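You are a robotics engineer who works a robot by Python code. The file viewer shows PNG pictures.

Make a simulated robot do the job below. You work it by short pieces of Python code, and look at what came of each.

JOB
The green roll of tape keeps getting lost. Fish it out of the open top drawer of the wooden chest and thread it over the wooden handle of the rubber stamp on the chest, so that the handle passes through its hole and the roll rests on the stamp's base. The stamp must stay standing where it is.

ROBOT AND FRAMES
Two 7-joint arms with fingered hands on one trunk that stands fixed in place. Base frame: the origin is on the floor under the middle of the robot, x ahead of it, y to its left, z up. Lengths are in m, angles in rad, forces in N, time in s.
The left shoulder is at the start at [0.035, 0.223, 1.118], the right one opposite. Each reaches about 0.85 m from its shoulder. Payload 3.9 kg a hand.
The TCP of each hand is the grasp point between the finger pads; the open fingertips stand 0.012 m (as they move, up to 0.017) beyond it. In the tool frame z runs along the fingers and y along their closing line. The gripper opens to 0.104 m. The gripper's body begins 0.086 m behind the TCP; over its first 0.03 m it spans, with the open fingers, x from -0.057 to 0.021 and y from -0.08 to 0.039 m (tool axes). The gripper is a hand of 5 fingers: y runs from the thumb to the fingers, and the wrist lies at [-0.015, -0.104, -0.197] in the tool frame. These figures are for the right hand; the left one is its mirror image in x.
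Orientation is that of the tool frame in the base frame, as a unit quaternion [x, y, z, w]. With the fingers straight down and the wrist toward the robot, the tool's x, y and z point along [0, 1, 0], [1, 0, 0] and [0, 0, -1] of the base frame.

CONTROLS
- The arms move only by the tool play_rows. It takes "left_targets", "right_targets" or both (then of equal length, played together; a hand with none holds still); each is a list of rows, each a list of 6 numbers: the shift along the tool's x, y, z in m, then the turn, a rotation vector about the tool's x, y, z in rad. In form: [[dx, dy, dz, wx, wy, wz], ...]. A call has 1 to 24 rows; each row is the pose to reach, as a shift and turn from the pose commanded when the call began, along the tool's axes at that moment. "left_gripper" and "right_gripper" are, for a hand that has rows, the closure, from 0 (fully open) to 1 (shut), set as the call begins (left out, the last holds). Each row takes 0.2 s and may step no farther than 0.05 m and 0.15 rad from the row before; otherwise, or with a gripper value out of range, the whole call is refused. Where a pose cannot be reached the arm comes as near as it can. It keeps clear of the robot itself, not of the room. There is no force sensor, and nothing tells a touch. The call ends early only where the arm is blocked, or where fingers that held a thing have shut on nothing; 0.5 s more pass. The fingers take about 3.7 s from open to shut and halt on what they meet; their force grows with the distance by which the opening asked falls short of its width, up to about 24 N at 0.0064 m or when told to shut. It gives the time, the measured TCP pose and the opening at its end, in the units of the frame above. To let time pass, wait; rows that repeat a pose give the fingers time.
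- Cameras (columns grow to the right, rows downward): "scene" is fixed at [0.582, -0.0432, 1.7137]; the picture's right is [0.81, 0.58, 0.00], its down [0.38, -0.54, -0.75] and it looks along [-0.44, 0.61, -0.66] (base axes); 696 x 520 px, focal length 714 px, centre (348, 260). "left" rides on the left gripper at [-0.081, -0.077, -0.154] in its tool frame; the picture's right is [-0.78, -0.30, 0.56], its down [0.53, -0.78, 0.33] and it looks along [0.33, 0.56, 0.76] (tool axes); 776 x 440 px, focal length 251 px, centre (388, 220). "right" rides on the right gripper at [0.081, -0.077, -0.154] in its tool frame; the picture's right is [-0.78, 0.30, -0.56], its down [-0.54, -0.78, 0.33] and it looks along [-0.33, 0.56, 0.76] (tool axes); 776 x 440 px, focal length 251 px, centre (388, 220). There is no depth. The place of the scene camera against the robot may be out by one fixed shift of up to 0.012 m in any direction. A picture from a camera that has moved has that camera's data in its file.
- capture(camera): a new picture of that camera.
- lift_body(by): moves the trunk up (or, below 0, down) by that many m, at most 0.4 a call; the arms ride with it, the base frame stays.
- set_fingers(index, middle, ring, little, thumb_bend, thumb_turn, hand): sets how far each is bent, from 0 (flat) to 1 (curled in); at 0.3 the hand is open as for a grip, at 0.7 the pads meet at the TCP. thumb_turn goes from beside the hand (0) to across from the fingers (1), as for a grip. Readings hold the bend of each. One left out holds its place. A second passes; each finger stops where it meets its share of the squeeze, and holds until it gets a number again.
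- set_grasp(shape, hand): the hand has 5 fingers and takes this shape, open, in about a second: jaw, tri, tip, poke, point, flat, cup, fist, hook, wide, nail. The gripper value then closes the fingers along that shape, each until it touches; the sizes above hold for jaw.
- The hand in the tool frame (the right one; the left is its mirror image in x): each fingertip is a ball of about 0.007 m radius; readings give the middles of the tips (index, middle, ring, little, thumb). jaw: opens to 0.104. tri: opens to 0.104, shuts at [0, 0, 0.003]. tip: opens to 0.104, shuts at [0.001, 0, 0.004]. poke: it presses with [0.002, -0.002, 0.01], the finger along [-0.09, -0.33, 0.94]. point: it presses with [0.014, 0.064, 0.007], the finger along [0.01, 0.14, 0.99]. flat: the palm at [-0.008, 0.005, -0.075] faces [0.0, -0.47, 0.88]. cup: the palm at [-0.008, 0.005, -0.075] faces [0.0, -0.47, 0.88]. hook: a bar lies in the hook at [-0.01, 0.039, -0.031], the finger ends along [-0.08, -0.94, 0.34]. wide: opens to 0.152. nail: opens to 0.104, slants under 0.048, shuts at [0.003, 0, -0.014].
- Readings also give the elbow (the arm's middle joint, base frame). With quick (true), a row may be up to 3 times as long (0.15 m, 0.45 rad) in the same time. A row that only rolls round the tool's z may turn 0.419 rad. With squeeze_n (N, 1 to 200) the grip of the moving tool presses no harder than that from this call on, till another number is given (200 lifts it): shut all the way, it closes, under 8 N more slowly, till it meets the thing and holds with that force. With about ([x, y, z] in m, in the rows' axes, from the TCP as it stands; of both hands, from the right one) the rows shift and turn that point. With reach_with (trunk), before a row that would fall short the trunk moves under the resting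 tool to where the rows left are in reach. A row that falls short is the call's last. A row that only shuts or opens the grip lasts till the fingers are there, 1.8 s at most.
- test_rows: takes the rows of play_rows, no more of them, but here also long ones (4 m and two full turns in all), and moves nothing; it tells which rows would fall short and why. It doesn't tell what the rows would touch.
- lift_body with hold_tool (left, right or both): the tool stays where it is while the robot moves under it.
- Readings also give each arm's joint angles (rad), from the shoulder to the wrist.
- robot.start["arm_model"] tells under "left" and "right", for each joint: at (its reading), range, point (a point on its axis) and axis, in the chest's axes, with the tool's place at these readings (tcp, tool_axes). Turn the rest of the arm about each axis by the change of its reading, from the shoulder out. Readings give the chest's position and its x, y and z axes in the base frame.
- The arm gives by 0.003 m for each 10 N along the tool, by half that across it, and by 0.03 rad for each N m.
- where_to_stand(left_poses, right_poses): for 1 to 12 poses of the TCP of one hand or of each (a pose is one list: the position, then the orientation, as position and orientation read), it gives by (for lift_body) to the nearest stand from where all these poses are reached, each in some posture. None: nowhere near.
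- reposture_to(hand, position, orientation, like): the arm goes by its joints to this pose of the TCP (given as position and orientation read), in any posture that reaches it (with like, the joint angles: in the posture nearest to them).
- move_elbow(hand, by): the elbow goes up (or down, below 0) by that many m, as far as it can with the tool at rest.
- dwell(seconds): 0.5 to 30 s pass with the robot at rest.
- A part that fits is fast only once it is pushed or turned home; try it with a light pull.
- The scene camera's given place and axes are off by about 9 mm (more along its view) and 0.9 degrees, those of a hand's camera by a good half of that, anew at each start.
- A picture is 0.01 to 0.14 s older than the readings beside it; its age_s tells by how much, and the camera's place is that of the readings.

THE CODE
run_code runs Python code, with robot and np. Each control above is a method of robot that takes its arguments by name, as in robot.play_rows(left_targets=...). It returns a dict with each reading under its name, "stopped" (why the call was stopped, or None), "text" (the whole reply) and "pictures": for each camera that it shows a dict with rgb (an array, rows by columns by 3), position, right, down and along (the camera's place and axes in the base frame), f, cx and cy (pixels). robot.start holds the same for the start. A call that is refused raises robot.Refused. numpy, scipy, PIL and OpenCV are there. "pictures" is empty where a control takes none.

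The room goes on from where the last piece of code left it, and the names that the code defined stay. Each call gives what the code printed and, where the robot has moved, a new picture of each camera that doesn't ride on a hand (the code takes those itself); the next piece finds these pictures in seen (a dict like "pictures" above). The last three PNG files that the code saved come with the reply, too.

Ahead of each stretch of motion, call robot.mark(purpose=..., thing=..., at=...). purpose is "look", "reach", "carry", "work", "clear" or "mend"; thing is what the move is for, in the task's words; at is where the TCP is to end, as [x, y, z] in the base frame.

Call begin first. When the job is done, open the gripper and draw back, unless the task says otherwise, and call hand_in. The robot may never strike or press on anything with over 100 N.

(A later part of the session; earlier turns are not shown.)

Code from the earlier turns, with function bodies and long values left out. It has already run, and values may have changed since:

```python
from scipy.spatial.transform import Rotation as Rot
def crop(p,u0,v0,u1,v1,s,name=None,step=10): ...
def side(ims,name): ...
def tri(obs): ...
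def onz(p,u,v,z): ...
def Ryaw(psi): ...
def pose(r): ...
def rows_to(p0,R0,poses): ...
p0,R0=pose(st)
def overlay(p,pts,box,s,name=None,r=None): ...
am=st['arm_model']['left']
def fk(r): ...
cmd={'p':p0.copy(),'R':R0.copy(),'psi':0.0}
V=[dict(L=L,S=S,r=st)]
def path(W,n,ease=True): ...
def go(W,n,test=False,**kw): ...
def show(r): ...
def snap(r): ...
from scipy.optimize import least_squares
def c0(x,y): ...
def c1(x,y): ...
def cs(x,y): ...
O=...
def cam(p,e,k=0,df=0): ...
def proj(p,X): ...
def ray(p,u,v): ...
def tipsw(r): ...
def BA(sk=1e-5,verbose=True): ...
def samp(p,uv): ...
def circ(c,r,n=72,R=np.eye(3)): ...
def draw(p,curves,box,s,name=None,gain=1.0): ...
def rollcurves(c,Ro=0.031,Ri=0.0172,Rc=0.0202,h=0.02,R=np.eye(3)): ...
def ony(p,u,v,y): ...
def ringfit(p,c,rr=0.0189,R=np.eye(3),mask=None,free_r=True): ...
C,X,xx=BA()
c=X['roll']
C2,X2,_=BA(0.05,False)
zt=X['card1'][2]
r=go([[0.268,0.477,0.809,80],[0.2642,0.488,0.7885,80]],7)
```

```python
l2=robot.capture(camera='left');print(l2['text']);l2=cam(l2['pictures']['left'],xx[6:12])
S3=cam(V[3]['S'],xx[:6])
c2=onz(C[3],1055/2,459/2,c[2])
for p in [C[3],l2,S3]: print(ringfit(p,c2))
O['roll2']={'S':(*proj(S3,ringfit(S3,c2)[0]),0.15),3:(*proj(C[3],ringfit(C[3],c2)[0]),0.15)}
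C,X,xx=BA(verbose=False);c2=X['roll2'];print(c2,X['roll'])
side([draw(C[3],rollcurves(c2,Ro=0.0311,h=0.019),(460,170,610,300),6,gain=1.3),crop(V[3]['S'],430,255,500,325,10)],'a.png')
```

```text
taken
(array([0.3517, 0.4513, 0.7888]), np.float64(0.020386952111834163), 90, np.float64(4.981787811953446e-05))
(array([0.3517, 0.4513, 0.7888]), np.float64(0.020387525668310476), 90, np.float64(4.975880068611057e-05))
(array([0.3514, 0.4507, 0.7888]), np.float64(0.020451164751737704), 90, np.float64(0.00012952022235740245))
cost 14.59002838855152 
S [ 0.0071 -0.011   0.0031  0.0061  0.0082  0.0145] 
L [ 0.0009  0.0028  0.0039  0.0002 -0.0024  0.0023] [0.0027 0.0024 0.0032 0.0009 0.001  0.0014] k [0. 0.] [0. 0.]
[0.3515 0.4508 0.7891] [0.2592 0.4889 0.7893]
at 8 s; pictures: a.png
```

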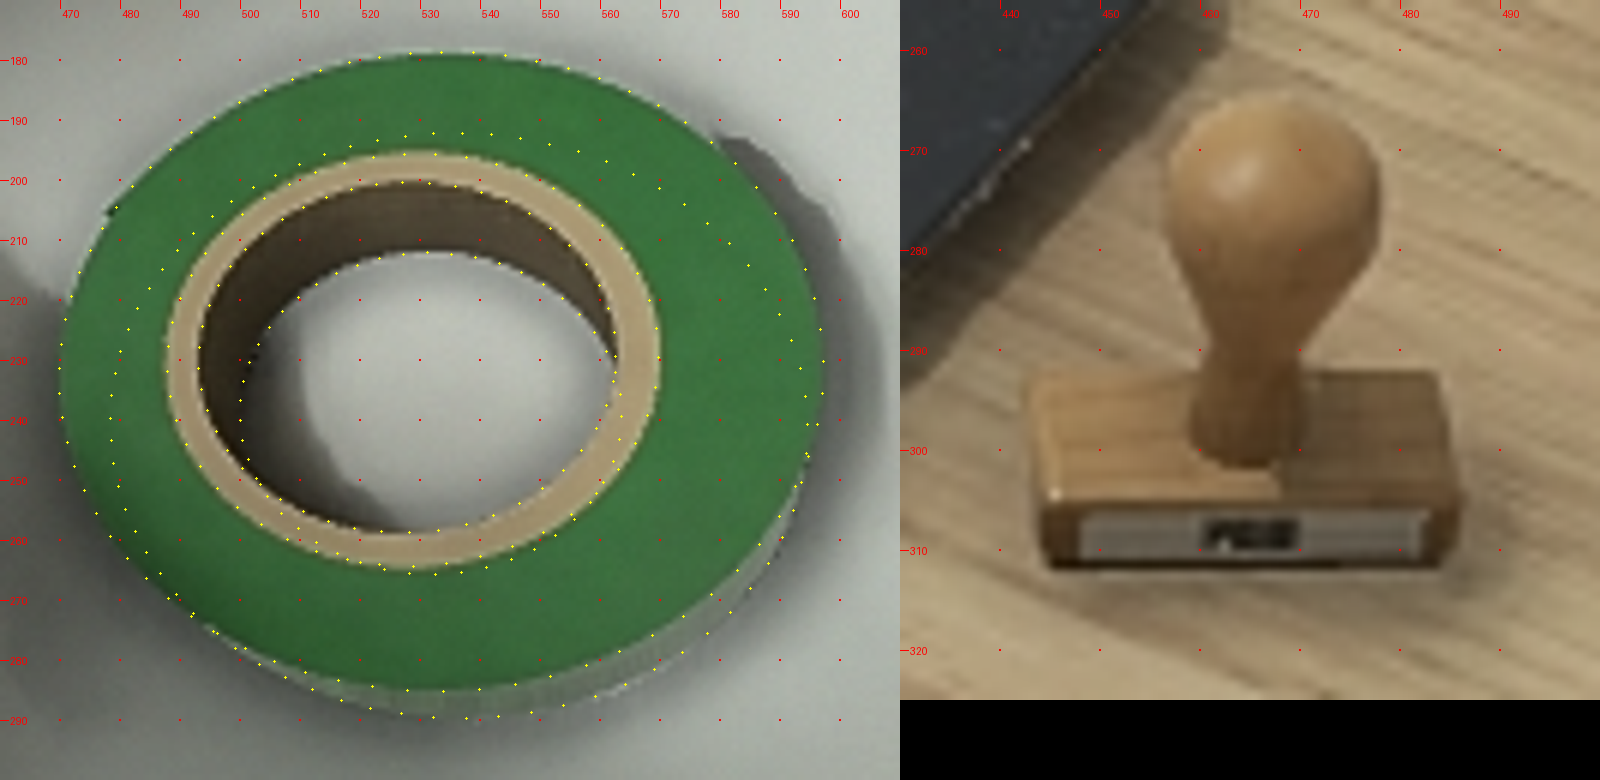

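```python
robot.mark(purpose='mend',thing='green roll of tape',at=[0.3563,0.4488,0.788])
r=go([[0.31,0.465,0.793,73],[0.3563,0.4488,0.788,67]],8)
if r:
    snap(r)
    C[4]=cam(V[4]['L'],xx[6:12])
    draw(C[4],rollcurves(c2,Ro=0.0311,h=0.019),(330,190,450,390),5,'a.png',gain=1.5)
    try:
        f=ringfit(C[4],c2);print(f);p,R=pose(r);print(R.T@(f[0]-p))
    except Exception as e: print(e)
```

```text
stopped stopped in row 8 (left hand): the arm was blocked; the commanded pose is now the measured one
clock: 10.3
left_position: [0.3437, 0.452, 0.7934]
left_orientation: [0.185, 0.983, 0.001, -0.002]
left_opening: 0.1037
left_shape: jaw
left_bend: [0.3, 0.3, 0.3, 0.3, 0.3, 0.97]
left_fingertips: [[-0.0057, 0.0588, 0.0031], [0.0116, 0.0595, 0.0031], [0.0282, 0.0603, -0.0001], [0.0431, 0.057, -0.0189], [-0.0004, -0.0596, 0.0027]]
left_joint angles: [0.031, 1.281, -0.26, 2.215, 0.534, -1.709, 1.864]
left_elbow: [0.05, 0.5365, 1.017]
left joints allow a turn about the tool's z of: [6.283, -1.222]
trunk travel left (down, up): [-0.237, 0.154]
chest position: [-0.0049, 0.0017, 1.1208]
chest axes: [[0.9963, -0.0001, -0.0864], [0.0, 1.0, -0.0012], [0.0864, 0.0012, 0.9963]]
stopped in row 8 (left hand): the arm was blocked; the commanded pose is now the measured one
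{'position': array([0.3923, 0.3502, 0.9454]), 'right': array([ 0.6137, -0.5571, -0.5595]), 'down': array([-0.7817, -0.5281, -0.3317]), 'along': array([-0.1106,  0.641 , -0.7595]), 'f': 251.1, 'cx': 388.0, 'cy': 220.0, 'age_s': 0.03}
(array([0.3513, 0.4505, 0.7891]), np.float64(0.020454428229572035), 90, np.float64(8.169674092778825e-05))
[-0.0076  0.0014  0.0043]
at 10 s; pictures: scene, l.png, a.png
```

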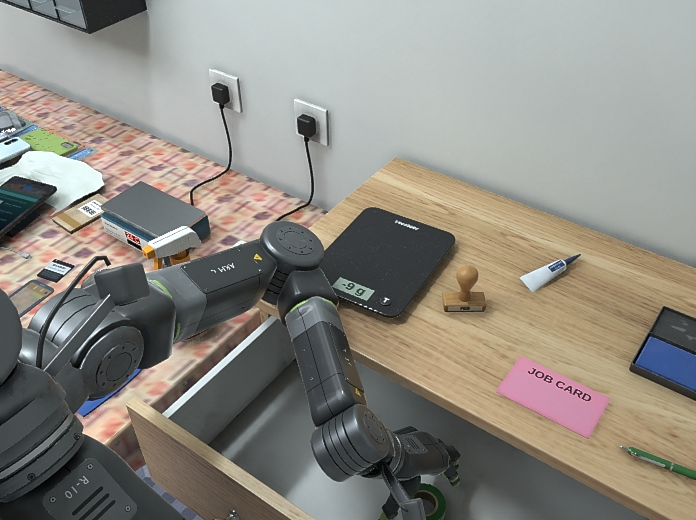

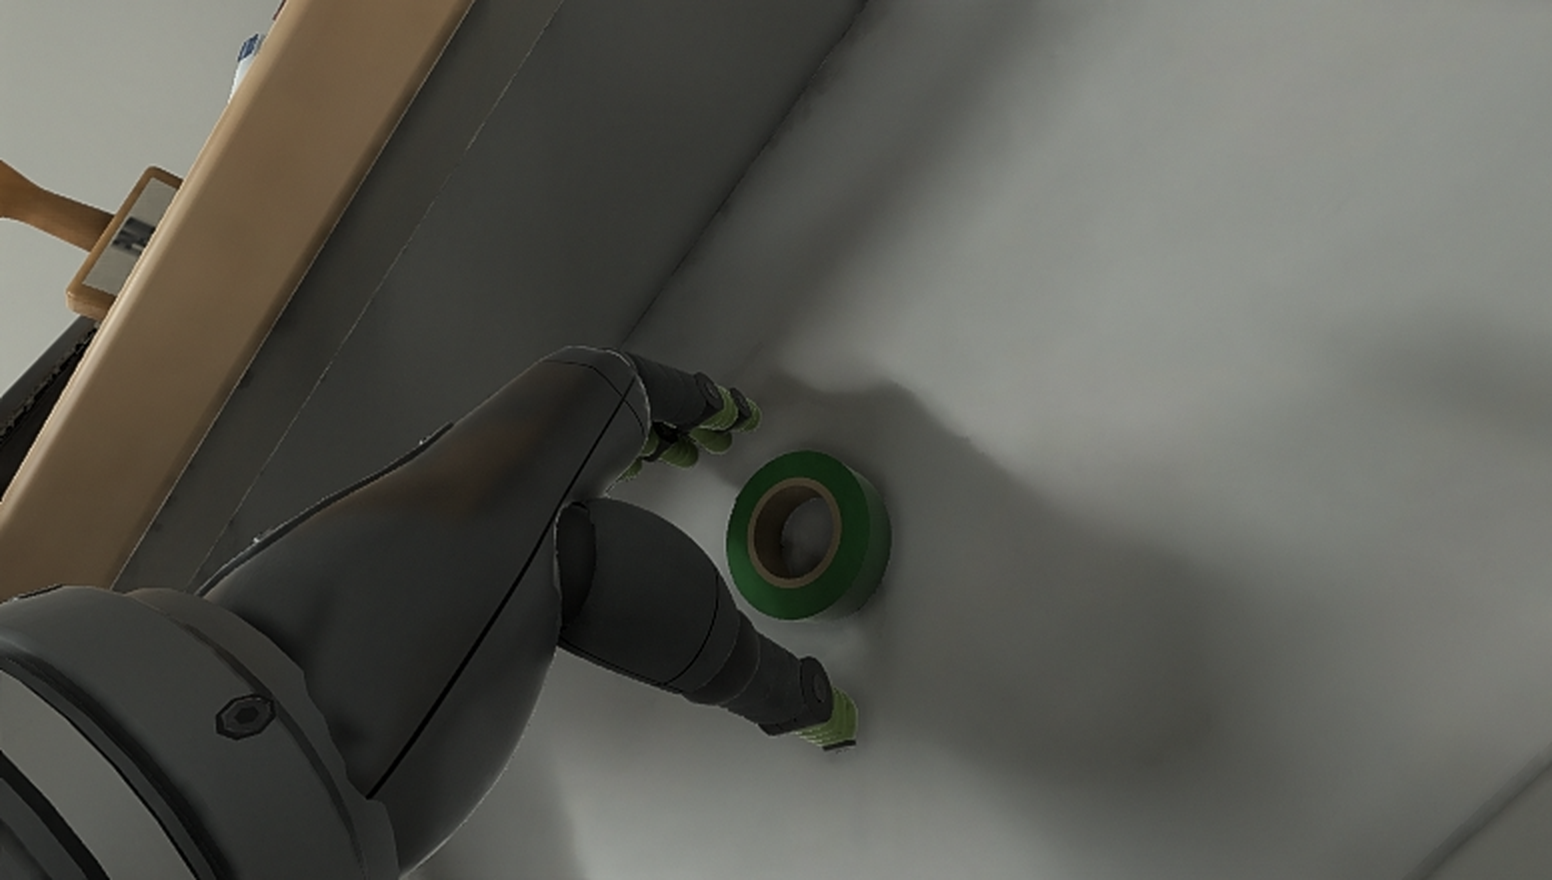

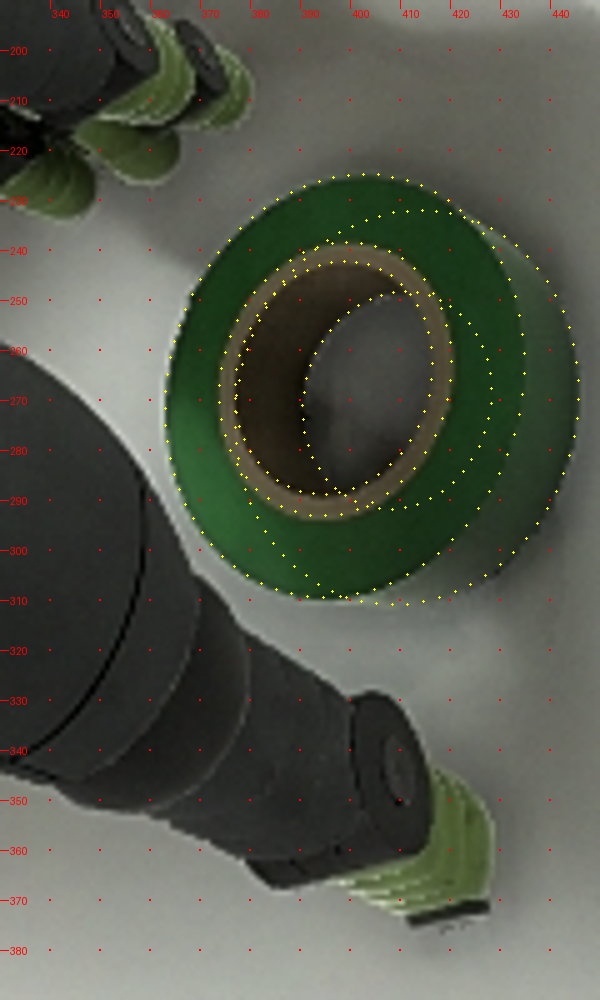

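```python
p,R=pose(r)
print(fk(r))
robot.mark(purpose='mend',thing='green roll of tape',at=p.tolist())
r=robot.move_elbow(hand='left',by=0.22);show(r)
snap(r)
print(fk(r))
side([crop(V[i]['S'],230,190,500,340,2,step=50) for i in (0,4,5)],'a.png')
```

```text
[[0.0349 0.1526 1.1182]
 [0.0349 0.2221 1.1182]
 [0.0334 0.3164 1.0902]
 [0.0488 0.5347 1.019 ]
 [0.1345 0.4878 1.0043]
 [0.2928 0.3574 0.9901]
 [0.3047 0.3885 0.9462]
 [0.3439 0.4503 0.7931]]
stopped None
clock: 13.6
left_position: [0.3448, 0.4512, 0.7914]
left_orientation: [0.185, 0.983, 0.001, -0.001]
left_opening: 0.1037
left_shape: jaw
left_bend: [0.3, 0.3, 0.3, 0.3, 0.3, 0.97]
left_fingertips: [[-0.0057, 0.0588, 0.0031], [0.0116, 0.0595, 0.0031], [0.0282, 0.0603, -0.0001], [0.0431, 0.057, -0.0189], [-0.0004, -0.0596, 0.0027]]
left_joint angles: [1.993, 1.428, -2.423, 2.215, 0.707, -1.478, 2.187]
left_elbow: [0.0935, 0.544, 1.1267]
left hand out of reach, approached as far as the arm can: row 1
trunk travel left (down, up): [-0.237, 0.154]
chest position: [-0.0043, 0.0021, 1.1218]
chest axes: [[0.9962, -0.0002, -0.0871], [0.0, 1.0, -0.002], [0.0871, 0.002, 0.9962]]
{'position': array([0.3947, 0.3507, 0.9459]), 'right': array([ 0.6131, -0.556 , -0.5613]), 'down': array([-0.7819, -0.5285, -0.3305]), 'along': array([-0.1128,  0.6415, -0.7588]), 'f': 251.1, 'cx': 388.0, 'cy': 220.0, 'age_s': 0.038}
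[[0.0355 0.153  1.119 ]
 [0.0356 0.2225 1.119 ]
 [0.0488 0.3198 1.1237]
 [0.0969 0.5449 1.1245]
 [0.1684 0.4949 1.0781]
 [0.2936 0.3573 0.9907]
 [0.3055 0.3883 0.9468]
 [0.3448 0.45   0.7937]]
at 14 s; pictures: scene, l.png, a.png
```

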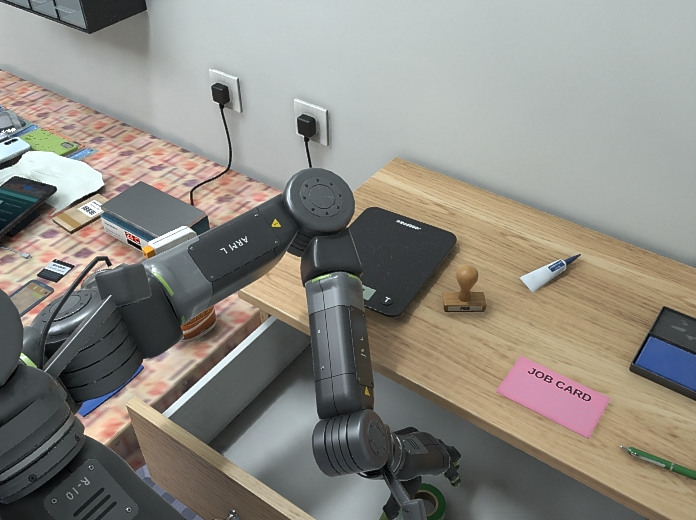

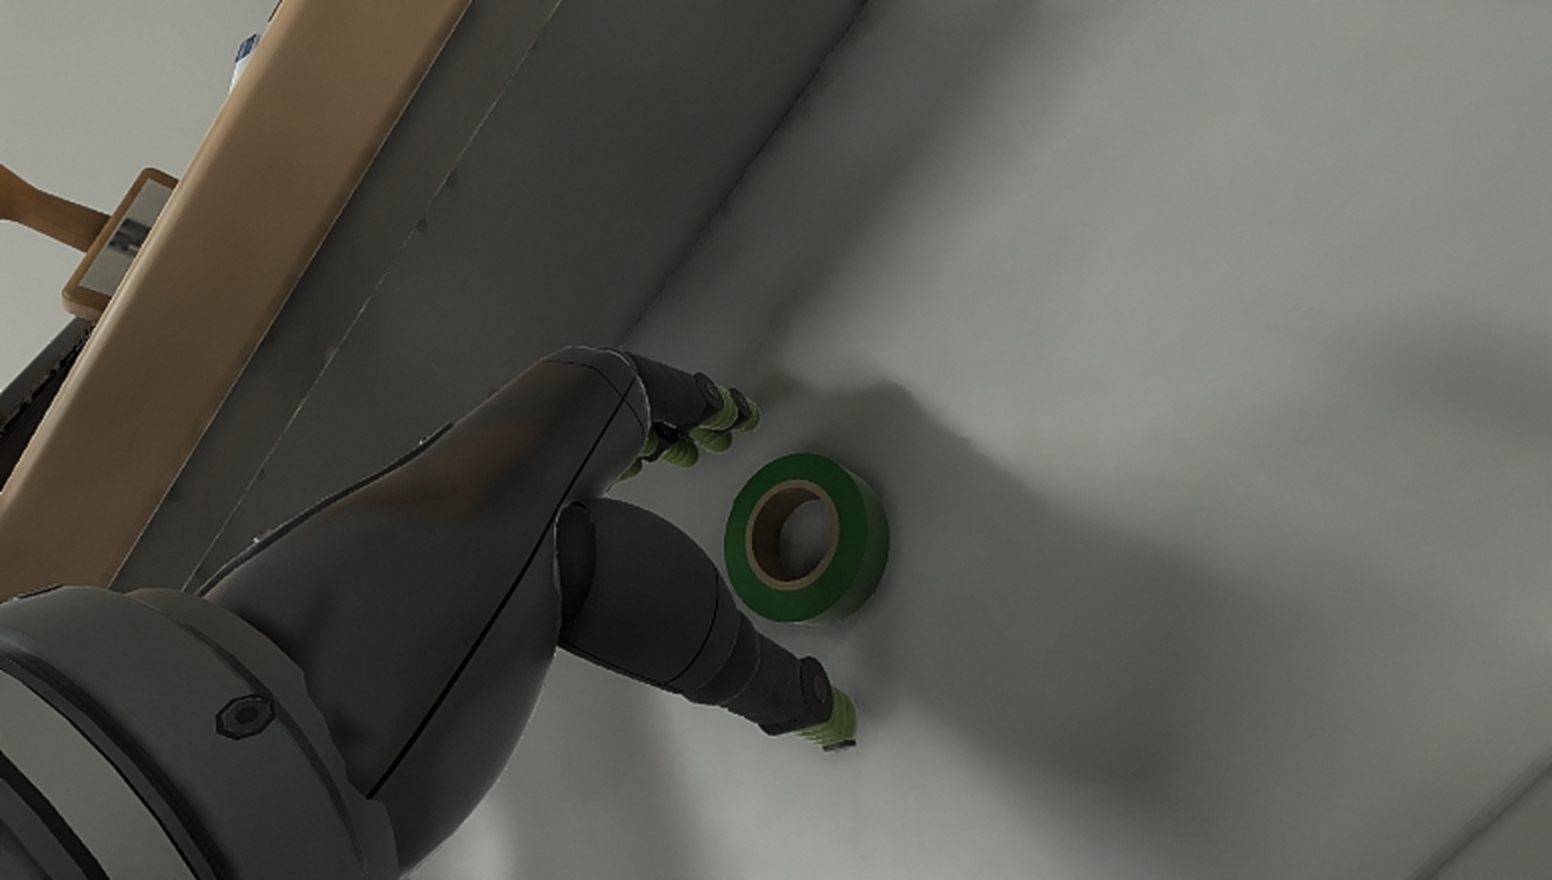

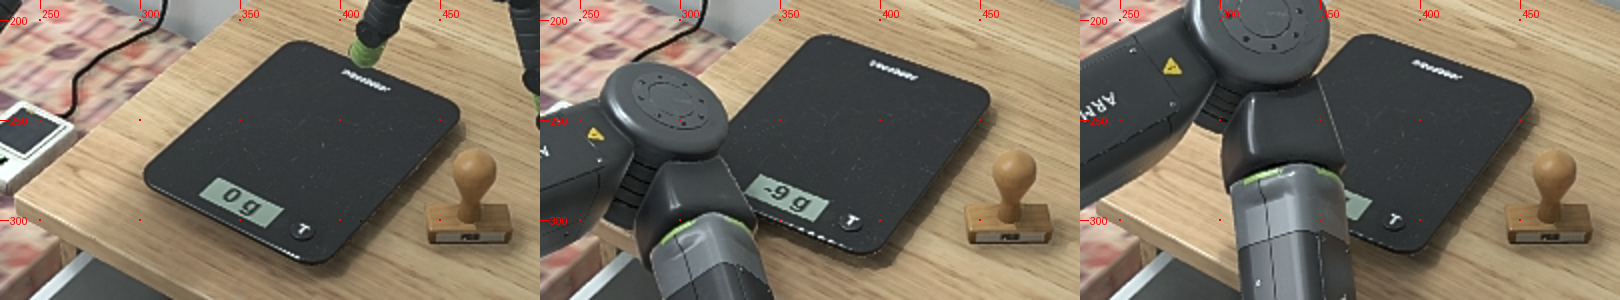

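```python
AX=[np.array(a)/np.linalg.norm(a) for a in am['axis']];PT=np.array(am['point']);AT=np.array(am['at']);RG=np.array(am['range'])
TA=np.array(am['tool_axes']).T;U_,_,Vt_=np.linalg.svd(TA);TA=U_@Vt_
def FK(q,ch):
    cp,cR=ch;Rm=cR.copy();t=cp.copy();pts=[];axs=[]
    for i in range(7):
        pts.append(Rm@PT[i]+t);axs.append(Rm@AX[i])
        M=Rot.from_rotvec(AX[i]*(q[i]-AT[i])).as_matrix();t=t+Rm@(PT[i]-M@PT[i]);Rm=Rm@M
    p=Rm@np.array(am['tcp'])+t;pts=np.array(pts);axs=np.array(axs)
    J=np.r_[np.cross(axs,p-pts).T,axs.T]
    return p,Rm@TA,J,pts
def chest(r):
    U,_,Vt=np.linalg.svd(np.array(r['chest axes']).T);return np.array(r['chest position']),U@Vt
def IK(q,p,R,ch):
    q=np.array(q,float)
    for _ in range(60):
        pp,RR,J,pts=FK(q,ch);e=np.r_[p-pp,Rot.from_matrix(R@RR.T).as_rotvec()]
        if np.linalg.norm(e)<1e-5:break
        dq=J.T@np.linalg.solve(J@J.T+1e-6*np.eye(6),e);q+=dq*min(1,0.2/np.abs(dq).max())
    return q
def simpath(q,start,W,n,ch):
    sv=dict(cmd);cmd.update(p=np.array(start[:3]),psi=start[3]);Q=path(W,n);cmd.update(sv);out=[]
    for w in Q:q=IK(q,w[:3],Ryaw(w[3]),ch);out.append(q)
    return np.array(out)
segs=[([*p0,0],[[0.35,0.44,1.14,22],[0.345,0.405,1.01,52]]),([0.345,0.405,1.01,52],[[0.338,0.405,0.92,70],[0.305,0.425,0.85,79],[0.282,0.447,0.824,80]]),([0.282,0.447,0.824,80],[[0.268,0.477,0.809,80],[0.2642,0.488,0.7885,80]]),([0.2642,0.488,0.7885,80],[[0.31,0.465,0.793,73],[0.3437,0.452,0.7934,68.7]])]
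for i,(s0,W) in enumerate(segs):
    ch=chest(V[i]['r']);qs=simpath(V[i]['r']['left_joint angles'],s0,W,24,ch)
    print(i,qs[-1],FK(qs[-1],ch)[3][3],'\n  ',V[i+1]['r']['left_joint angles'],V[i+1]['r']['left_elbow'])
def manifold(q,ch,sgn,n=30,step=0.15):
    q=np.array(q);p,R,J,_=FK(q,ch);prev=None
    for k in range(n):
        _,_,J,pts=FK(q,ch);nv=np.linalg.svd(J)[2][-1]
        if prev is None: nv*=sgn*np.sign(nv[1])
        elif nv@prev<0:nv=-nv
        prev=nv
        if k%2==0:print(q.round(2),pts[3].round(3),'mid %.2f'%(((q-RG.mean(1))/(RG[:,1]-RG[:,0])*2)**2).sum(),'manip %.4f'%np.prod(np.linalg.svd(J)[1]))
        q=IK(q+step*nv,p,R,ch)
        if (q<RG[:,0]).any() or (q>RG[:,1]).any():break
ch=chest(r)
for sg in (1,-1): print('A',sg);manifold(V[4]['r']['left_joint angles'],ch,sg,24)
for sg in (1,-1): print('B',sg);manifold(qs[-1],ch,sg,20)
```

```text
0 [ 0.1856  1.8557  0.1366  2.3814  1.2978 -1.6206  1.714 ] [0.0463 0.5375 1.2139] 
   [0.173, 1.871, 0.15, 2.384, 1.306, -1.613, 1.724] [0.0459, 0.5357, 1.2196]
1 [-0.2893  1.8203 -0.1763  2.4075  0.846  -1.5125  2.4765] [0.0828 0.5418 1.1828] 
   [-0.304, 1.812, -0.15, 2.414, 0.846, -1.538, 2.478] [0.0808, 0.5421, 1.18]
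2 [-0.1884  1.8722 -0.4903  2.327   0.7115 -1.2984  2.5187] [0.0771 0.5392 1.198 ] 
   [-0.176, 1.864, -0.489, 2.334, 0.712, -1.321, 2.515] [0.0734, 0.5388, 1.1975]
3 [ 0.0098  1.2917 -0.2419  2.2209  0.5405 -1.6976  1.8726] [0.048  0.5374 1.0217] 
   [0.031, 1.281, -0.26, 2.215, 0.534, -1.709, 1.864] [0.05, 0.5365, 1.017]
A 1
[ 0.03  1.28 -0.26  2.22  0.53 -1.71  1.86] [0.049 0.535 1.02 ] mid 1.93 manip 0.0155
[ 0.18  1.38 -0.46  2.22  0.59 -1.65  1.96] [0.06  0.542 1.049] mid 1.92 manip 0.0181
[ 0.36  1.42 -0.68  2.22  0.62 -1.62  2.01] [0.067 0.545 1.065] mid 1.91 manip 0.0229
[ 0.56  1.45 -0.9   2.22  0.64 -1.59  2.04] [0.072 0.546 1.076] mid 1.93 manip 0.0276
[ 0.77  1.47 -1.12  2.22  0.65 -1.58  2.06] [0.075 0.546 1.084] mid 1.98 manip 0.0312
[ 0.97  1.47 -1.33  2.22  0.66 -1.56  2.08] [0.078 0.547 1.09 ] mid 2.06 manip 0.0336
[ 1.18  1.48 -1.55  2.22  0.67 -1.55  2.1 ] [0.081 0.547 1.096] mid 2.17 manip 0.0344
[ 1.38  1.47 -1.77  2.22  0.67 -1.53  2.12] [0.084 0.547 1.101] mid 2.31 manip 0.0338
[ 1.59  1.47 -1.99  2.22  0.68 -1.52  2.13] [0.087 0.546 1.107] mid 2.49 manip 0.0317
[ 1.79  1.45 -2.2   2.22  0.69 -1.5   2.16] [0.091 0.546 1.115] mid 2.70 manip 0.0282
[ 1.99  1.43 -2.42  2.22  0.71 -1.48  2.18] [0.096 0.545 1.124] mid 2.93 manip 0.0237
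A -1
[ 0.03  1.28 -0.26  2.22  0.53 -1.71  1.86] [0.049 0.535 1.02 ] mid 1.93 manip 0.0155
[-0.04  1.13 -0.1   2.21  0.44 -1.78  1.72] [0.037 0.519 0.977] mid 1.94 manip 0.0178
[-0.06  0.97  0.01  2.21  0.33 -1.85  1.55] [0.028 0.492 0.932] mid 1.93 manip 0.0228
[-0.04  0.8   0.1   2.21  0.2  -1.9   1.37] [0.026 0.459 0.891] mid 1.93 manip 0.0279
[-0.01  0.63  0.18  2.21  0.06 -1.92  1.18] [0.029 0.419 0.856] mid 1.94 manip 0.0323
[ 0.03  0.47  0.26  2.21 -0.08 -1.92  0.99] [0.038 0.376 0.829] mid 1.96 manip 0.0356
[ 0.08  0.31  0.33  2.21 -0.22 -1.89  0.8 ] [0.053 0.329 0.809] mid 1.99 manip 0.0380
[ 0.15  0.15  0.42  2.22 -0.35 -1.84  0.61] [0.073 0.28  0.798] mid 2.03 manip 0.0393
[ 0.22 -0.    0.52  2.22 -0.47 -1.77  0.44] [0.098 0.232 0.797] mid 2.09 manip 0.0398
[ 0.32 -0.15  0.63  2.22 -0.57 -1.67  0.27] [0.126 0.185 0.806] mid 2.15 manip 0.0398
[ 0.43 -0.28  0.76  2.22 -0.65 -1.57  0.12] [0.157 0.144 0.824] mid 2.23 manip 0.0395
[ 0.57 -0.4   0.9   2.22 -0.72 -1.45 -0.02] [0.189 0.11  0.851] mid 2.31 manip 0.0390
B 1
[ 0.01  1.29 -0.24  2.22  0.54 -1.7   1.87] [0.048 0.536 1.023] mid 1.94 manip 0.0147
[ 0.16  1.39 -0.44  2.22  0.59 -1.64  1.96] [0.058 0.543 1.052] mid 1.93 manip 0.0172
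[ 0.34  1.44 -0.66  2.22  0.62 -1.6   2.01] [0.065 0.545 1.068] mid 1.92 manip 0.0222
[ 0.54  1.46 -0.88  2.22  0.64 -1.58  2.04] [0.07  0.546 1.078] mid 1.93 manip 0.0269
[ 0.75  1.47 -1.1   2.22  0.65 -1.57  2.07] [0.073 0.547 1.086] mid 1.98 manip 0.0306
[ 0.95  1.48 -1.32  2.22  0.66 -1.55  2.08] [0.076 0.547 1.091] mid 2.05 manip 0.0331
[ 1.16  1.48 -1.53  2.22  0.66 -1.54  2.1 ] [0.078 0.547 1.097] mid 2.16 manip 0.0341
[ 1.37  1.48 -1.75  2.22  0.67 -1.53  2.11] [0.081 0.547 1.102] mid 2.30 manip 0.0336
[ 1.57  1.48 -1.97  2.22  0.68 -1.52  2.13] [0.084 0.547 1.107] mid 2.48 manip 0.0316
[ 1.78  1.47 -2.18  2.22  0.69 -1.5   2.15] [0.087 0.547 1.114] mid 2.68 manip 0.0283
B -1
[ 0.01  1.29 -0.24  2.22  0.54 -1.7   1.87] [0.048 0.536 1.023] mid 1.94 manip 0.0147
[-0.06  1.14 -0.09  2.22  0.45 -1.77  1.73] [0.035 0.52  0.98 ] mid 1.95 manip 0.0172
[-0.07  0.97  0.02  2.22  0.33 -1.84  1.56] [0.026 0.494 0.934] mid 1.94 manip 0.0223
[-0.05  0.8   0.11  2.22  0.21 -1.89  1.37] [0.023 0.46  0.893] mid 1.94 manip 0.0274
[-0.02  0.64  0.19  2.22  0.07 -1.92  1.18] [0.027 0.421 0.857] mid 1.95 manip 0.0318
[ 0.02  0.47  0.26  2.22 -0.07 -1.92  0.99] [0.036 0.377 0.829] mid 1.97 manip 0.0352
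[ 0.08  0.31  0.34  2.22 -0.21 -1.89  0.8 ] [0.051 0.33  0.809] mid 2.00 manip 0.0376
[ 0.14  0.16  0.43  2.22 -0.34 -1.84  0.62] [0.072 0.282 0.798] mid 2.04 manip 0.0390
[ 0.22  0.    0.52  2.22 -0.45 -1.77  0.44] [0.097 0.233 0.797] mid 2.09 manip 0.0395
[ 0.32 -0.14  0.63  2.22 -0.56 -1.68  0.27] [0.126 0.187 0.805] mid 2.16 manip 0.0395
at 14 s; pictures: none, as the robot has not moved
```

```python
def boxd(P,lo,hi): return np.linalg.norm(np.maximum(np.maximum(np.array(lo)-P,P-np.array(hi)),0),axis=-1)
def clear(q,ch):
    p,R,J,pts=FK(q,ch);t=np.linspace(0,1,12)[:,None]
    Pn=np.vstack([pts[2]+(pts[3]-pts[2])*t,pts[3]+(pts[5]-pts[3])*t])
    d=[boxd(Pn,[-0.03,0.505,0],[0.77,0.96,0.954]),boxd(Pn,[0.03,0.57,0.95],[0.22,0.8,0.975]),boxd(Pn,[-0.02,0.27,0.75],[0.76,0.29,0.93]),boxd(Pn,[0,0.27,0.75],[0.03,0.52,0.9])]
    return min(x.min() for x in d)-0.055
def sim(q,start,W,ch,n=24,every=3):
    qs=simpath(q,start,W,n*3,ch)[2::3]
    for i,qq in enumerate(qs):
        if (n-1-i)%every==0:
            p,R,J,pts=FK(qq,ch);print(p.round(3),qq.round(2),'elb',pts[3].round(3),'clr %.3f lim %.2f'%(clear(qq,ch),min((qq-RG[:,0]).min(),(RG[:,1]-qq).min())))
    print();return qs[-1]
print(clear(np.array(V[4]['r']['left_joint angles']),ch))
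qn=np.array(r['left_joint angles'])
G=[0.3563,0.4488,0.788,68.7]
qg=sim(qn,[0.3448,0.4512,0.7914,68.7],[G],ch,4,1)
Wc=[[0.358,0.435,0.85,64],[0.36,0.41,0.93,55],[0.355,0.42,1.01,45],[0.33,0.52,1.085,33],[0.29,0.64,1.09,25]]
q2=sim(qg,G,Wc,ch,24,2)
q3=sim(q2,Wc[-1],[[0.276,0.668,1.06,25],[0.276,0.668,0.99,25]],ch,8,2)
```

```text
0.001617117692687707
[0.346 0.451 0.791] [ 1.99  1.43 -2.43  2.21  0.7  -1.46  2.19] elb [0.098 0.545 1.124] clr 0.035 lim 0.14
[0.351 0.45  0.79 ] [ 1.98  1.41 -2.42  2.19  0.71 -1.46  2.2 ] elb [0.103 0.544 1.126] clr 0.034 lim 0.14
[0.355 0.449 0.788] [ 1.98  1.39 -2.42  2.18  0.72 -1.45  2.21] elb [0.109 0.542 1.127] clr 0.032 lim 0.14
[0.356 0.449 0.788] [ 1.97  1.38 -2.42  2.18  0.72 -1.45  2.21] elb [0.111 0.542 1.128] clr 0.032 lim 0.14

[0.357 0.447 0.796] [ 2.    1.39 -2.41  2.19  0.73 -1.46  2.19] elb [0.107 0.543 1.128] clr 0.036 lim 0.15
[0.357 0.442 0.82 ] [ 2.05  1.43 -2.38  2.23  0.76 -1.51  2.11] elb [0.096 0.545 1.129] clr 0.052 lim 0.18
[0.358 0.433 0.857] [ 2.14  1.47 -2.33  2.29  0.82 -1.59  1.99] elb [0.083 0.547 1.129] clr 0.082 lim 0.22
[0.36  0.415 0.905] [ 2.24  1.48 -2.25  2.35  0.92 -1.67  1.87] elb [0.079 0.548 1.133] clr 0.104 lim 0.16
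[0.359 0.412 0.962] [ 2.37  1.53 -2.14  2.37  1.05 -1.73  1.64] elb [0.065 0.549 1.13 ] clr 0.102 lim 0.14
[0.354 0.423 1.018] [ 2.5   1.59 -2.01  2.33  1.18 -1.79  1.37] elb [0.05  0.55  1.122] clr 0.094 lim 0.19
[0.343 0.468 1.065] [ 2.6   1.68 -1.9   2.2   1.24 -1.83  1.02] elb [0.031 0.55  1.102] clr 0.073 lim 0.17
[0.329 0.524 1.085] [ 2.65  1.76 -1.82  2.05  1.25 -1.84  0.7 ] elb [0.017 0.548 1.081] clr 0.054 lim 0.17
[0.315 0.569 1.088] [ 2.67  1.81 -1.78  1.92  1.24 -1.82  0.46] elb [0.007 0.545 1.067] clr 0.042 lim 0.18
[0.302 0.607 1.09 ] [ 2.68  1.84 -1.74  1.8   1.24 -1.81  0.28] elb [0.003 0.544 1.06 ] clr 0.038 lim 0.19
[0.293 0.631 1.09 ] [ 2.68  1.84 -1.72  1.72  1.23 -1.81  0.17] elb [0.002 0.543 1.058] clr 0.037 lim 0.20
[0.29 0.64 1.09] [ 2.68  1.85 -1.71  1.69  1.23 -1.81  0.13] elb [0.002 0.543 1.058] clr 0.037 lim 0.20

[0.283 0.655 1.08 ] [ 2.68  1.87 -1.7   1.66  1.21 -1.79  0.07] elb [-0.003  0.541  1.051] clr 0.033 lim 0.22
[0.276 0.668 1.049] [ 2.67  1.94 -1.73  1.66  1.19 -1.73  0.02] elb [-0.015  0.535  1.033] clr 0.024 lim 0.28
[0.276 0.668 1.009] [ 2.66  2.02 -1.79  1.7   1.17 -1.65  0.01] elb [-0.029  0.526  1.011] clr 0.002 lim 0.31
[0.276 0.668 0.99 ] [ 2.65  2.06 -1.82  1.71  1.16 -1.61  0.  ] elb [-0.035  0.521  1.002] clr -0.007 lim 0.32
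at 14 s; pictures: none, as the robot has not moved
```

```python
def summ(q,start,W,ch,n=40):
    qs=simpath(q,start,W,n,ch)
    return qs[-1],min(clear(x,ch) for x in qs[n//4:]),min(min((x-RG[:,0]).min(),(RG[:,1]-x).min()) for x in qs)
for psi in [0,15,30,45,60]:
    for xm in [0.355,0.41]:
        W=[[0.36,0.435,0.85,66],[xm,0.41,0.93,68+(psi-68)*.3],[xm,0.42,1.01,68+(psi-68)*.55],[xm-.025,0.52,1.085,68+(psi-68)*.8],[0.29,0.64,1.09,psi],[0.276,0.668,1.06,psi],[0.276,0.668,0.99,psi]]
        q,cl,lm=summ(qg,G,W,ch);print(psi,xm,q.round(2),FK(q,ch)[3][3].round(3),'%.3f %.2f'%(cl,lm))
print('trunk up')
q1=sim(qg,G,[[0.358,0.44,0.815,66],[0.36,0.41,0.85,60]],ch,6,3)
chu=(ch[0]+[0,0,0.15],ch[1])
W=[[0.34,0.48,1.07,42],[0.29,0.64,1.09,25],[0.276,0.668,1.06,25],[0.276,0.668,0.99,25]]
q=sim(q1,[0.36,0.41,1.0,60],W,chu,16,2)
print('elbow up')
q=sim(qg,G,Wc[:3]+[[0.33,0.52,1.085,33],[0.31,0.58,1.10,28]],ch,8,8)
manifold(q,ch,-1,12)
```

```text
0 0.355 [ 2.65  2.   -1.81  1.52  1.43 -1.64 -0.47] [-0.026  0.528  1.017] 0.008 0.11
0 0.41 [ 2.69  2.01 -1.83  1.52  1.4  -1.66 -0.47] [-0.021  0.528  1.013] 0.004 0.14
15 0.355 [ 2.66  2.04 -1.81  1.64  1.27 -1.61 -0.19] [-0.032  0.523  1.005] -0.004 0.12
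15 0.41 [ 2.7   2.05 -1.83  1.64  1.25 -1.63 -0.2 ] [-0.027  0.522  1.001] -0.008 0.14
30 0.355 [ 2.66  2.06 -1.83  1.75  1.11 -1.62  0.1 ] [-0.035  0.52   1.001] -0.008 0.13
30 0.41 [ 2.7   2.07 -1.85  1.75  1.09 -1.64  0.09] [-0.03   0.52   0.996] -0.013 0.14
45 0.355 [ 2.64  2.05 -1.87  1.82  0.96 -1.66  0.39] [-0.034  0.522  1.003] -0.006 0.05
45 0.41 [ 2.69  2.06 -1.89  1.82  0.94 -1.68  0.38] [-0.03   0.521  0.998] -0.011 0.12
60 0.355 [ 2.63  2.02 -1.91  1.86  0.83 -1.74  0.68] [-0.029  0.526  1.012] 0.003 -0.04
60 0.41 [ 2.68  2.03 -1.94  1.86  0.82 -1.76  0.67] [-0.025  0.525  1.007] -0.002 0.04
trunk up
[0.358 0.436 0.823] [ 2.06  1.42 -2.38  2.25  0.76 -1.51  2.1 ] elb [0.098 0.545 1.13 ] clr 0.052 lim 0.18
[0.36 0.41 0.85] [ 2.11  1.41 -2.34  2.32  0.81 -1.56  2.05] elb [0.102 0.544 1.136] clr 0.068 lim 0.19

[0.358 0.418 1.013] [ 2.16  1.48 -2.33  2.34  0.8  -1.56  1.92] elb [0.08  0.548 1.278] clr 0.229 lim 0.18
[0.351 0.444 1.046] [ 2.25  1.68 -2.23  2.35  0.83 -1.55  1.56] elb [0.025 0.55  1.247] clr 0.218 lim 0.17
[0.337 0.489 1.072] [ 2.3   1.9  -2.08  2.29  0.91 -1.49  1.1 ] elb [-0.029  0.539  1.208] clr 0.188 lim 0.23
[0.317 0.561 1.085] [ 2.31  2.05 -1.93  2.09  1.08 -1.38  0.58] elb [-0.067  0.522  1.182] clr 0.176 lim 0.42
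[0.293 0.632 1.09 ] [ 2.32  2.09 -1.83  1.85  1.22 -1.33  0.19] elb [-0.076  0.517  1.175] clr 0.171 lim 0.48
[0.276 0.668 1.05 ] [ 2.32  2.14 -1.9   1.74  1.24 -1.22  0.05] elb [-0.087  0.509  1.165] clr 0.163 lim 0.43
[0.276 0.668 1.007] [ 2.34  2.17 -2.01  1.72  1.2  -1.11  0.04] elb [-0.092  0.503  1.155] clr 0.146 lim 0.39
[0.276 0.668 0.99 ] [ 2.34  2.18 -2.06  1.7   1.19 -1.07  0.03] elb [-0.093  0.501  1.151] clr 0.137 lim 0.38

elbow up
[0.31 0.58 1.1 ] [ 2.69  1.8  -1.76  1.87  1.25 -1.84  0.4 ] elb [0.01  0.546 1.07 ] clr 0.045 lim 0.16

[ 2.69  1.8  -1.76  1.87  1.25 -1.84  0.4 ] [0.01  0.546 1.07 ] mid 2.73 manip 0.0383
[ 2.46  1.8  -1.58  1.87  1.29 -1.79  0.41] [-0.001  0.546  1.081] mid 2.43 manip 0.0395
[ 2.23  1.8  -1.4   1.87  1.33 -1.74  0.43] [-0.013  0.546  1.092] mid 2.16 manip 0.0392
[ 2.    1.81 -1.22  1.87  1.37 -1.68  0.44] [-0.024  0.545  1.105] mid 1.93 manip 0.0375
[ 1.77  1.84 -1.05  1.87  1.42 -1.61  0.45] [-0.036  0.543  1.121] mid 1.75 manip 0.0347
[ 1.54  1.89 -0.89  1.87  1.48 -1.52  0.46] [-0.049  0.539  1.142] mid 1.61 manip 0.0315
at 14 s; pictures: none, as the robot has not moved
```

```python
def cmd_pose(r):
    tips=np.array(r['left_fingertips']);A=[];B=[]
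    rng=np.random.default_rng(0)
    for k in range(10):
        d=rng.uniform(-0.03,0.03,3)
        t=robot.test_rows(left_targets=[[*map(float,d),0,0,0]])
        if 'every row' in t['text']:
            A.append(tips+d);B.append(np.array(t['left fingertips at the last pose, as now bent (base frame)']))
    A=np.vstack(A);B=np.vstack(B)
    Rm=Rot.align_vectors(B-B.mean(0),A-A.mean(0))[0].as_matrix()
    return B.mean(0)-Rm@A.mean(0),Rm
pc,Rc=cmd_pose(r);print(pc,Rot.from_matrix(Rc).as_quat(),pose(r)[0])
for z in (0.72,0.76,0.8):
    b=onz(C['S'],195,322,z);o,d=ray(C['S'],170,240);t=((b-o)[:2]@d[:2])/(d[:2]@d[:2]);print(b,o+t*d)
```

```text
[0.3439 0.4523 0.7919] [ 0.1872  0.9823 -0.0022 -0.0015] [0.3448 0.4512 0.7914]
[-0.217   0.5588  0.72  ] [-0.224   0.5491  0.9251]
[-0.1842  0.5345  0.76  ] [-0.191   0.5252  0.9567]
[-0.1514  0.5102  0.8   ] [-0.1579  0.5013  0.9883]
at 14 s; pictures: scene
```

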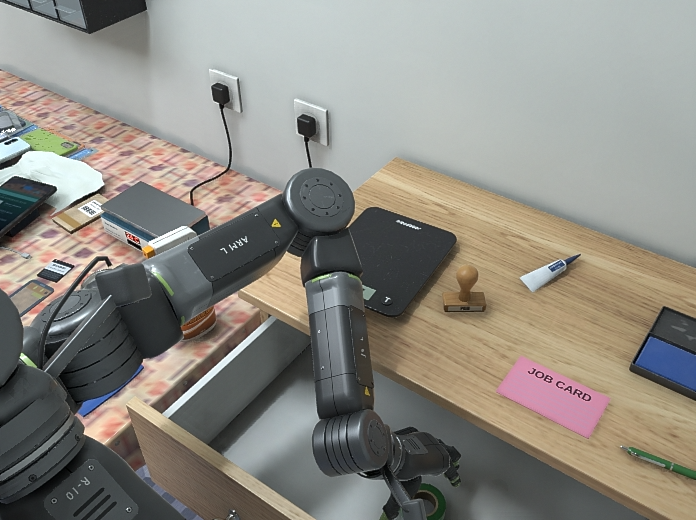

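```python
cmd.update(p=pc,R=Rc,psi=68.4)
robot.mark(purpose='reach',thing='green roll of tape',at=[0.3556,0.4492,0.7888])
r=go([[0.3556,0.4492,0.7888,68.4]],4,left_gripper=0.22,squeeze_n=10)
def look(r,cg,box=(330,190,460,360),gain=1.5):
    snap(r);i=len(V)-1;C[i]=cam(V[i]['L'],xx[6:12])
    f=ringfit(C[i],cg);p,R=pose(r);print(i,f,'tool',R.T@(f[0]-p))
    draw(C[i],rollcurves(f[0],Ro=0.0311,h=0.019)+[tipsw(r)],box,6,'a.png',gain=gain)
    return f[0]
if r: look(r,c2)
```

```text
stopped None
clock: 14.8
left_position: [0.3563, 0.4498, 0.788]
left_orientation: [0.185, 0.983, 0.004, 0.0]
left_opening: 0.0793
left_shape: jaw
left_bend: [0.4, 0.39, 0.39, 0.38, 0.4, 0.99]
left_fingertips: [[-0.0064, 0.0466, 0.0038], [0.0111, 0.048, 0.004], [0.0274, 0.0479, 0.0005], [0.0427, 0.0498, -0.0142], [-0.0007, -0.0448, 0.0035]]
left_joint angles: [1.885, 1.393, -2.32, 2.182, 0.709, -1.477, 2.199]
left_elbow: [0.109, 0.543, 1.1201]
left joints allow a turn about the tool's z of: [1.396, -1.047]
trunk travel left (down, up): [-0.237, 0.154]
chest position: [-0.0045, 0.0022, 1.1222]
chest axes: [[0.9962, -0.0002, -0.0866], [0.0, 1.0, -0.0022], [0.0866, 0.0022, 0.9962]]
{'position': array([0.4038, 0.3482, 0.9422]), 'right': array([ 0.6182, -0.5512, -0.5604]), 'down': array([-0.7783, -0.529 , -0.3382]), 'along': array([-0.1102,  0.6452, -0.756 ]), 'f': 251.1, 'cx': 388.0, 'cy': 220.0, 'age_s': 0.036}
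6 (array([0.3504, 0.4519, 0.7891]), np.float64(0.02063676133130241), 90, np.float64(9.776063489012246e-05)) tool [ 0.0062 -0.0002 -0.001 ]
at 15 s; pictures: scene, l.png, a.png
```

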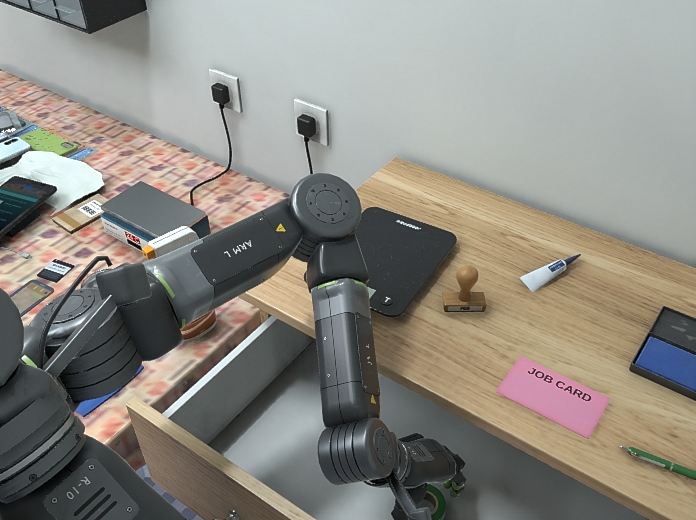

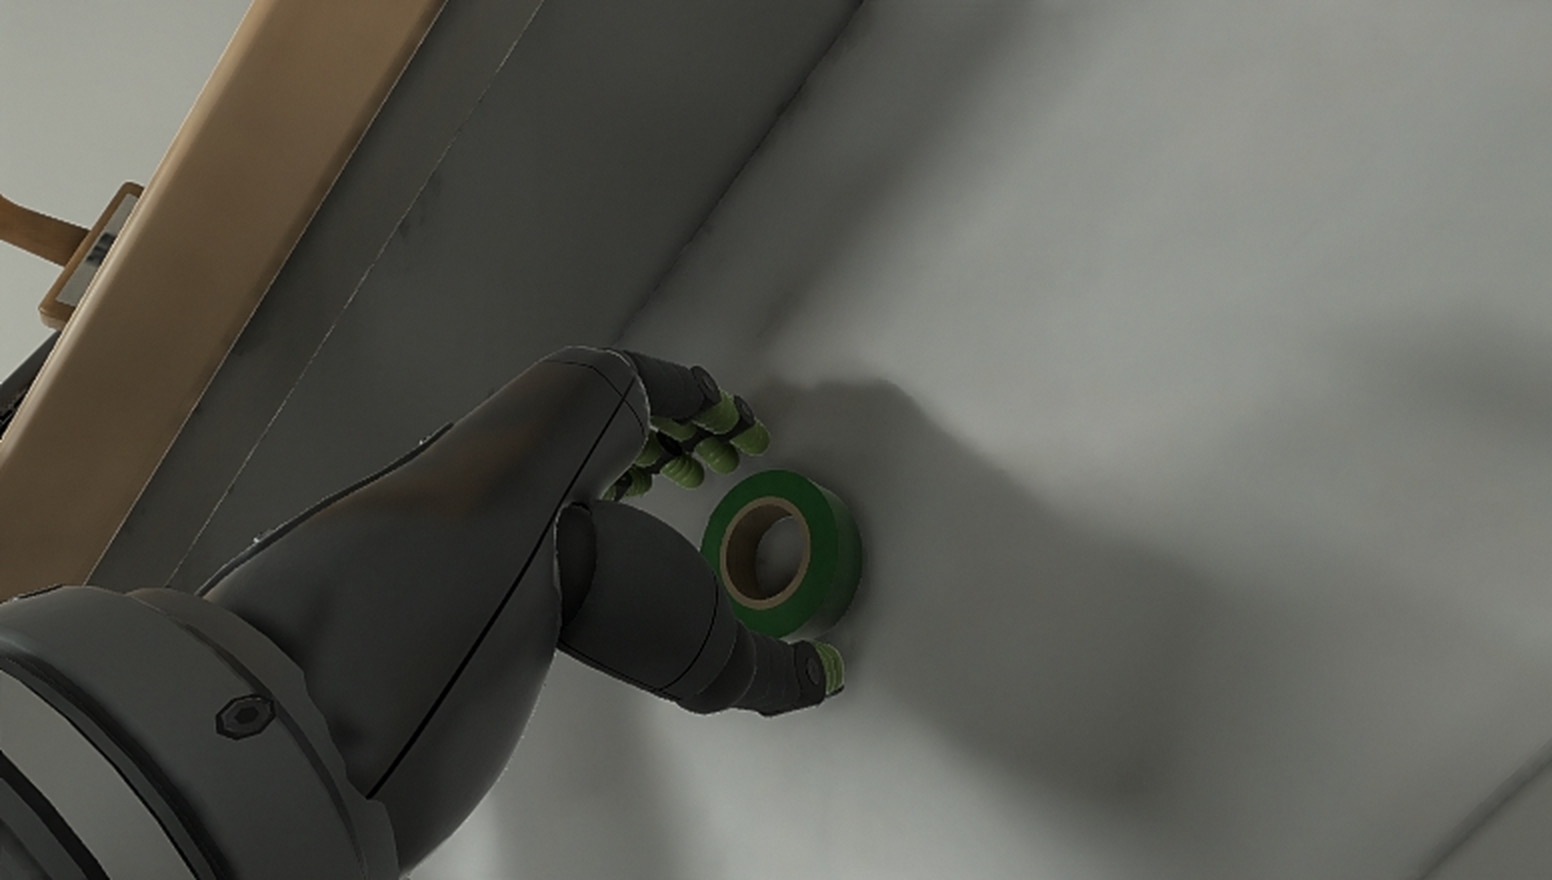

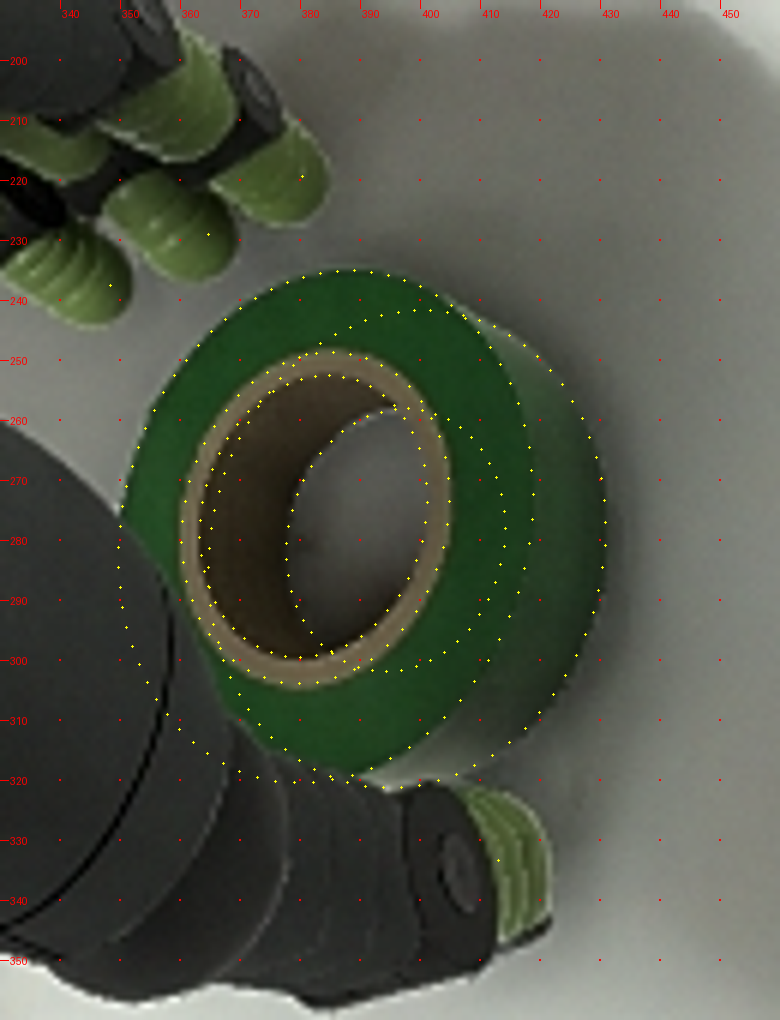

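```python
robot.mark(purpose='reach',thing='green roll of tape',at=[0.3556,0.4492,0.786])
tgt=np.array([0.3556,0.4490,0.786]);Rg=Ryaw(68.4)
rows=rows_to(cmd['p'],cmd['R'],[(tgt,Rg)]*4)
r=robot.play_rows(left_targets=rows,left_gripper=1.0,squeeze_n=10);cmd.update(p=tgt,R=Rg);show(r)
look(r,c2)
```

```text
stopped None
clock: 16.2
left_position: [0.3566, 0.4495, 0.7864]
left_orientation: [0.185, 0.983, 0.004, 0.001]
left_opening: 0.0585
left_shape: jaw
left_bend: [0.5, 0.49, 0.53, 0.54, 0.46, 0.99]
left_fingertips: [[-0.0061, 0.033, 0.0035], [0.0111, 0.0351, 0.0038], [0.0267, 0.0291, 0.0005], [0.0425, 0.0318, -0.0129], [-0.0005, -0.0393, 0.0027]]
left_joint angles: [1.88, 1.388, -2.321, 2.18, 0.705, -1.471, 2.208]
left_elbow: [0.1094, 0.5396, 1.1229]
left joints allow a turn about the tool's z of: [1.396, -1.047]
trunk travel left (down, up): [-0.237, 0.154]
chest position: [-0.0044, 0.0022, 1.1222]
chest axes: [[0.9962, -0.0002, -0.0867], [0.0, 1.0, -0.0021], [0.0867, 0.0021, 0.9962]]
{'position': array([0.4036, 0.3463, 0.9412]), 'right': array([ 0.6169, -0.5534, -0.5597]), 'down': array([-0.7794, -0.5282, -0.3368]), 'along': array([-0.1093,  0.644 , -0.7572]), 'f': 251.1, 'cx': 388.0, 'cy': 220.0, 'age_s': 0.024}
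7 (array([0.3489, 0.4498, 0.7891]), np.float64(0.020771122002945185), 90, np.float64(0.00038621560185629736)) tool [ 0.0073 -0.0025 -0.0027]
at 16 s; pictures: scene, l.png, a.png
```

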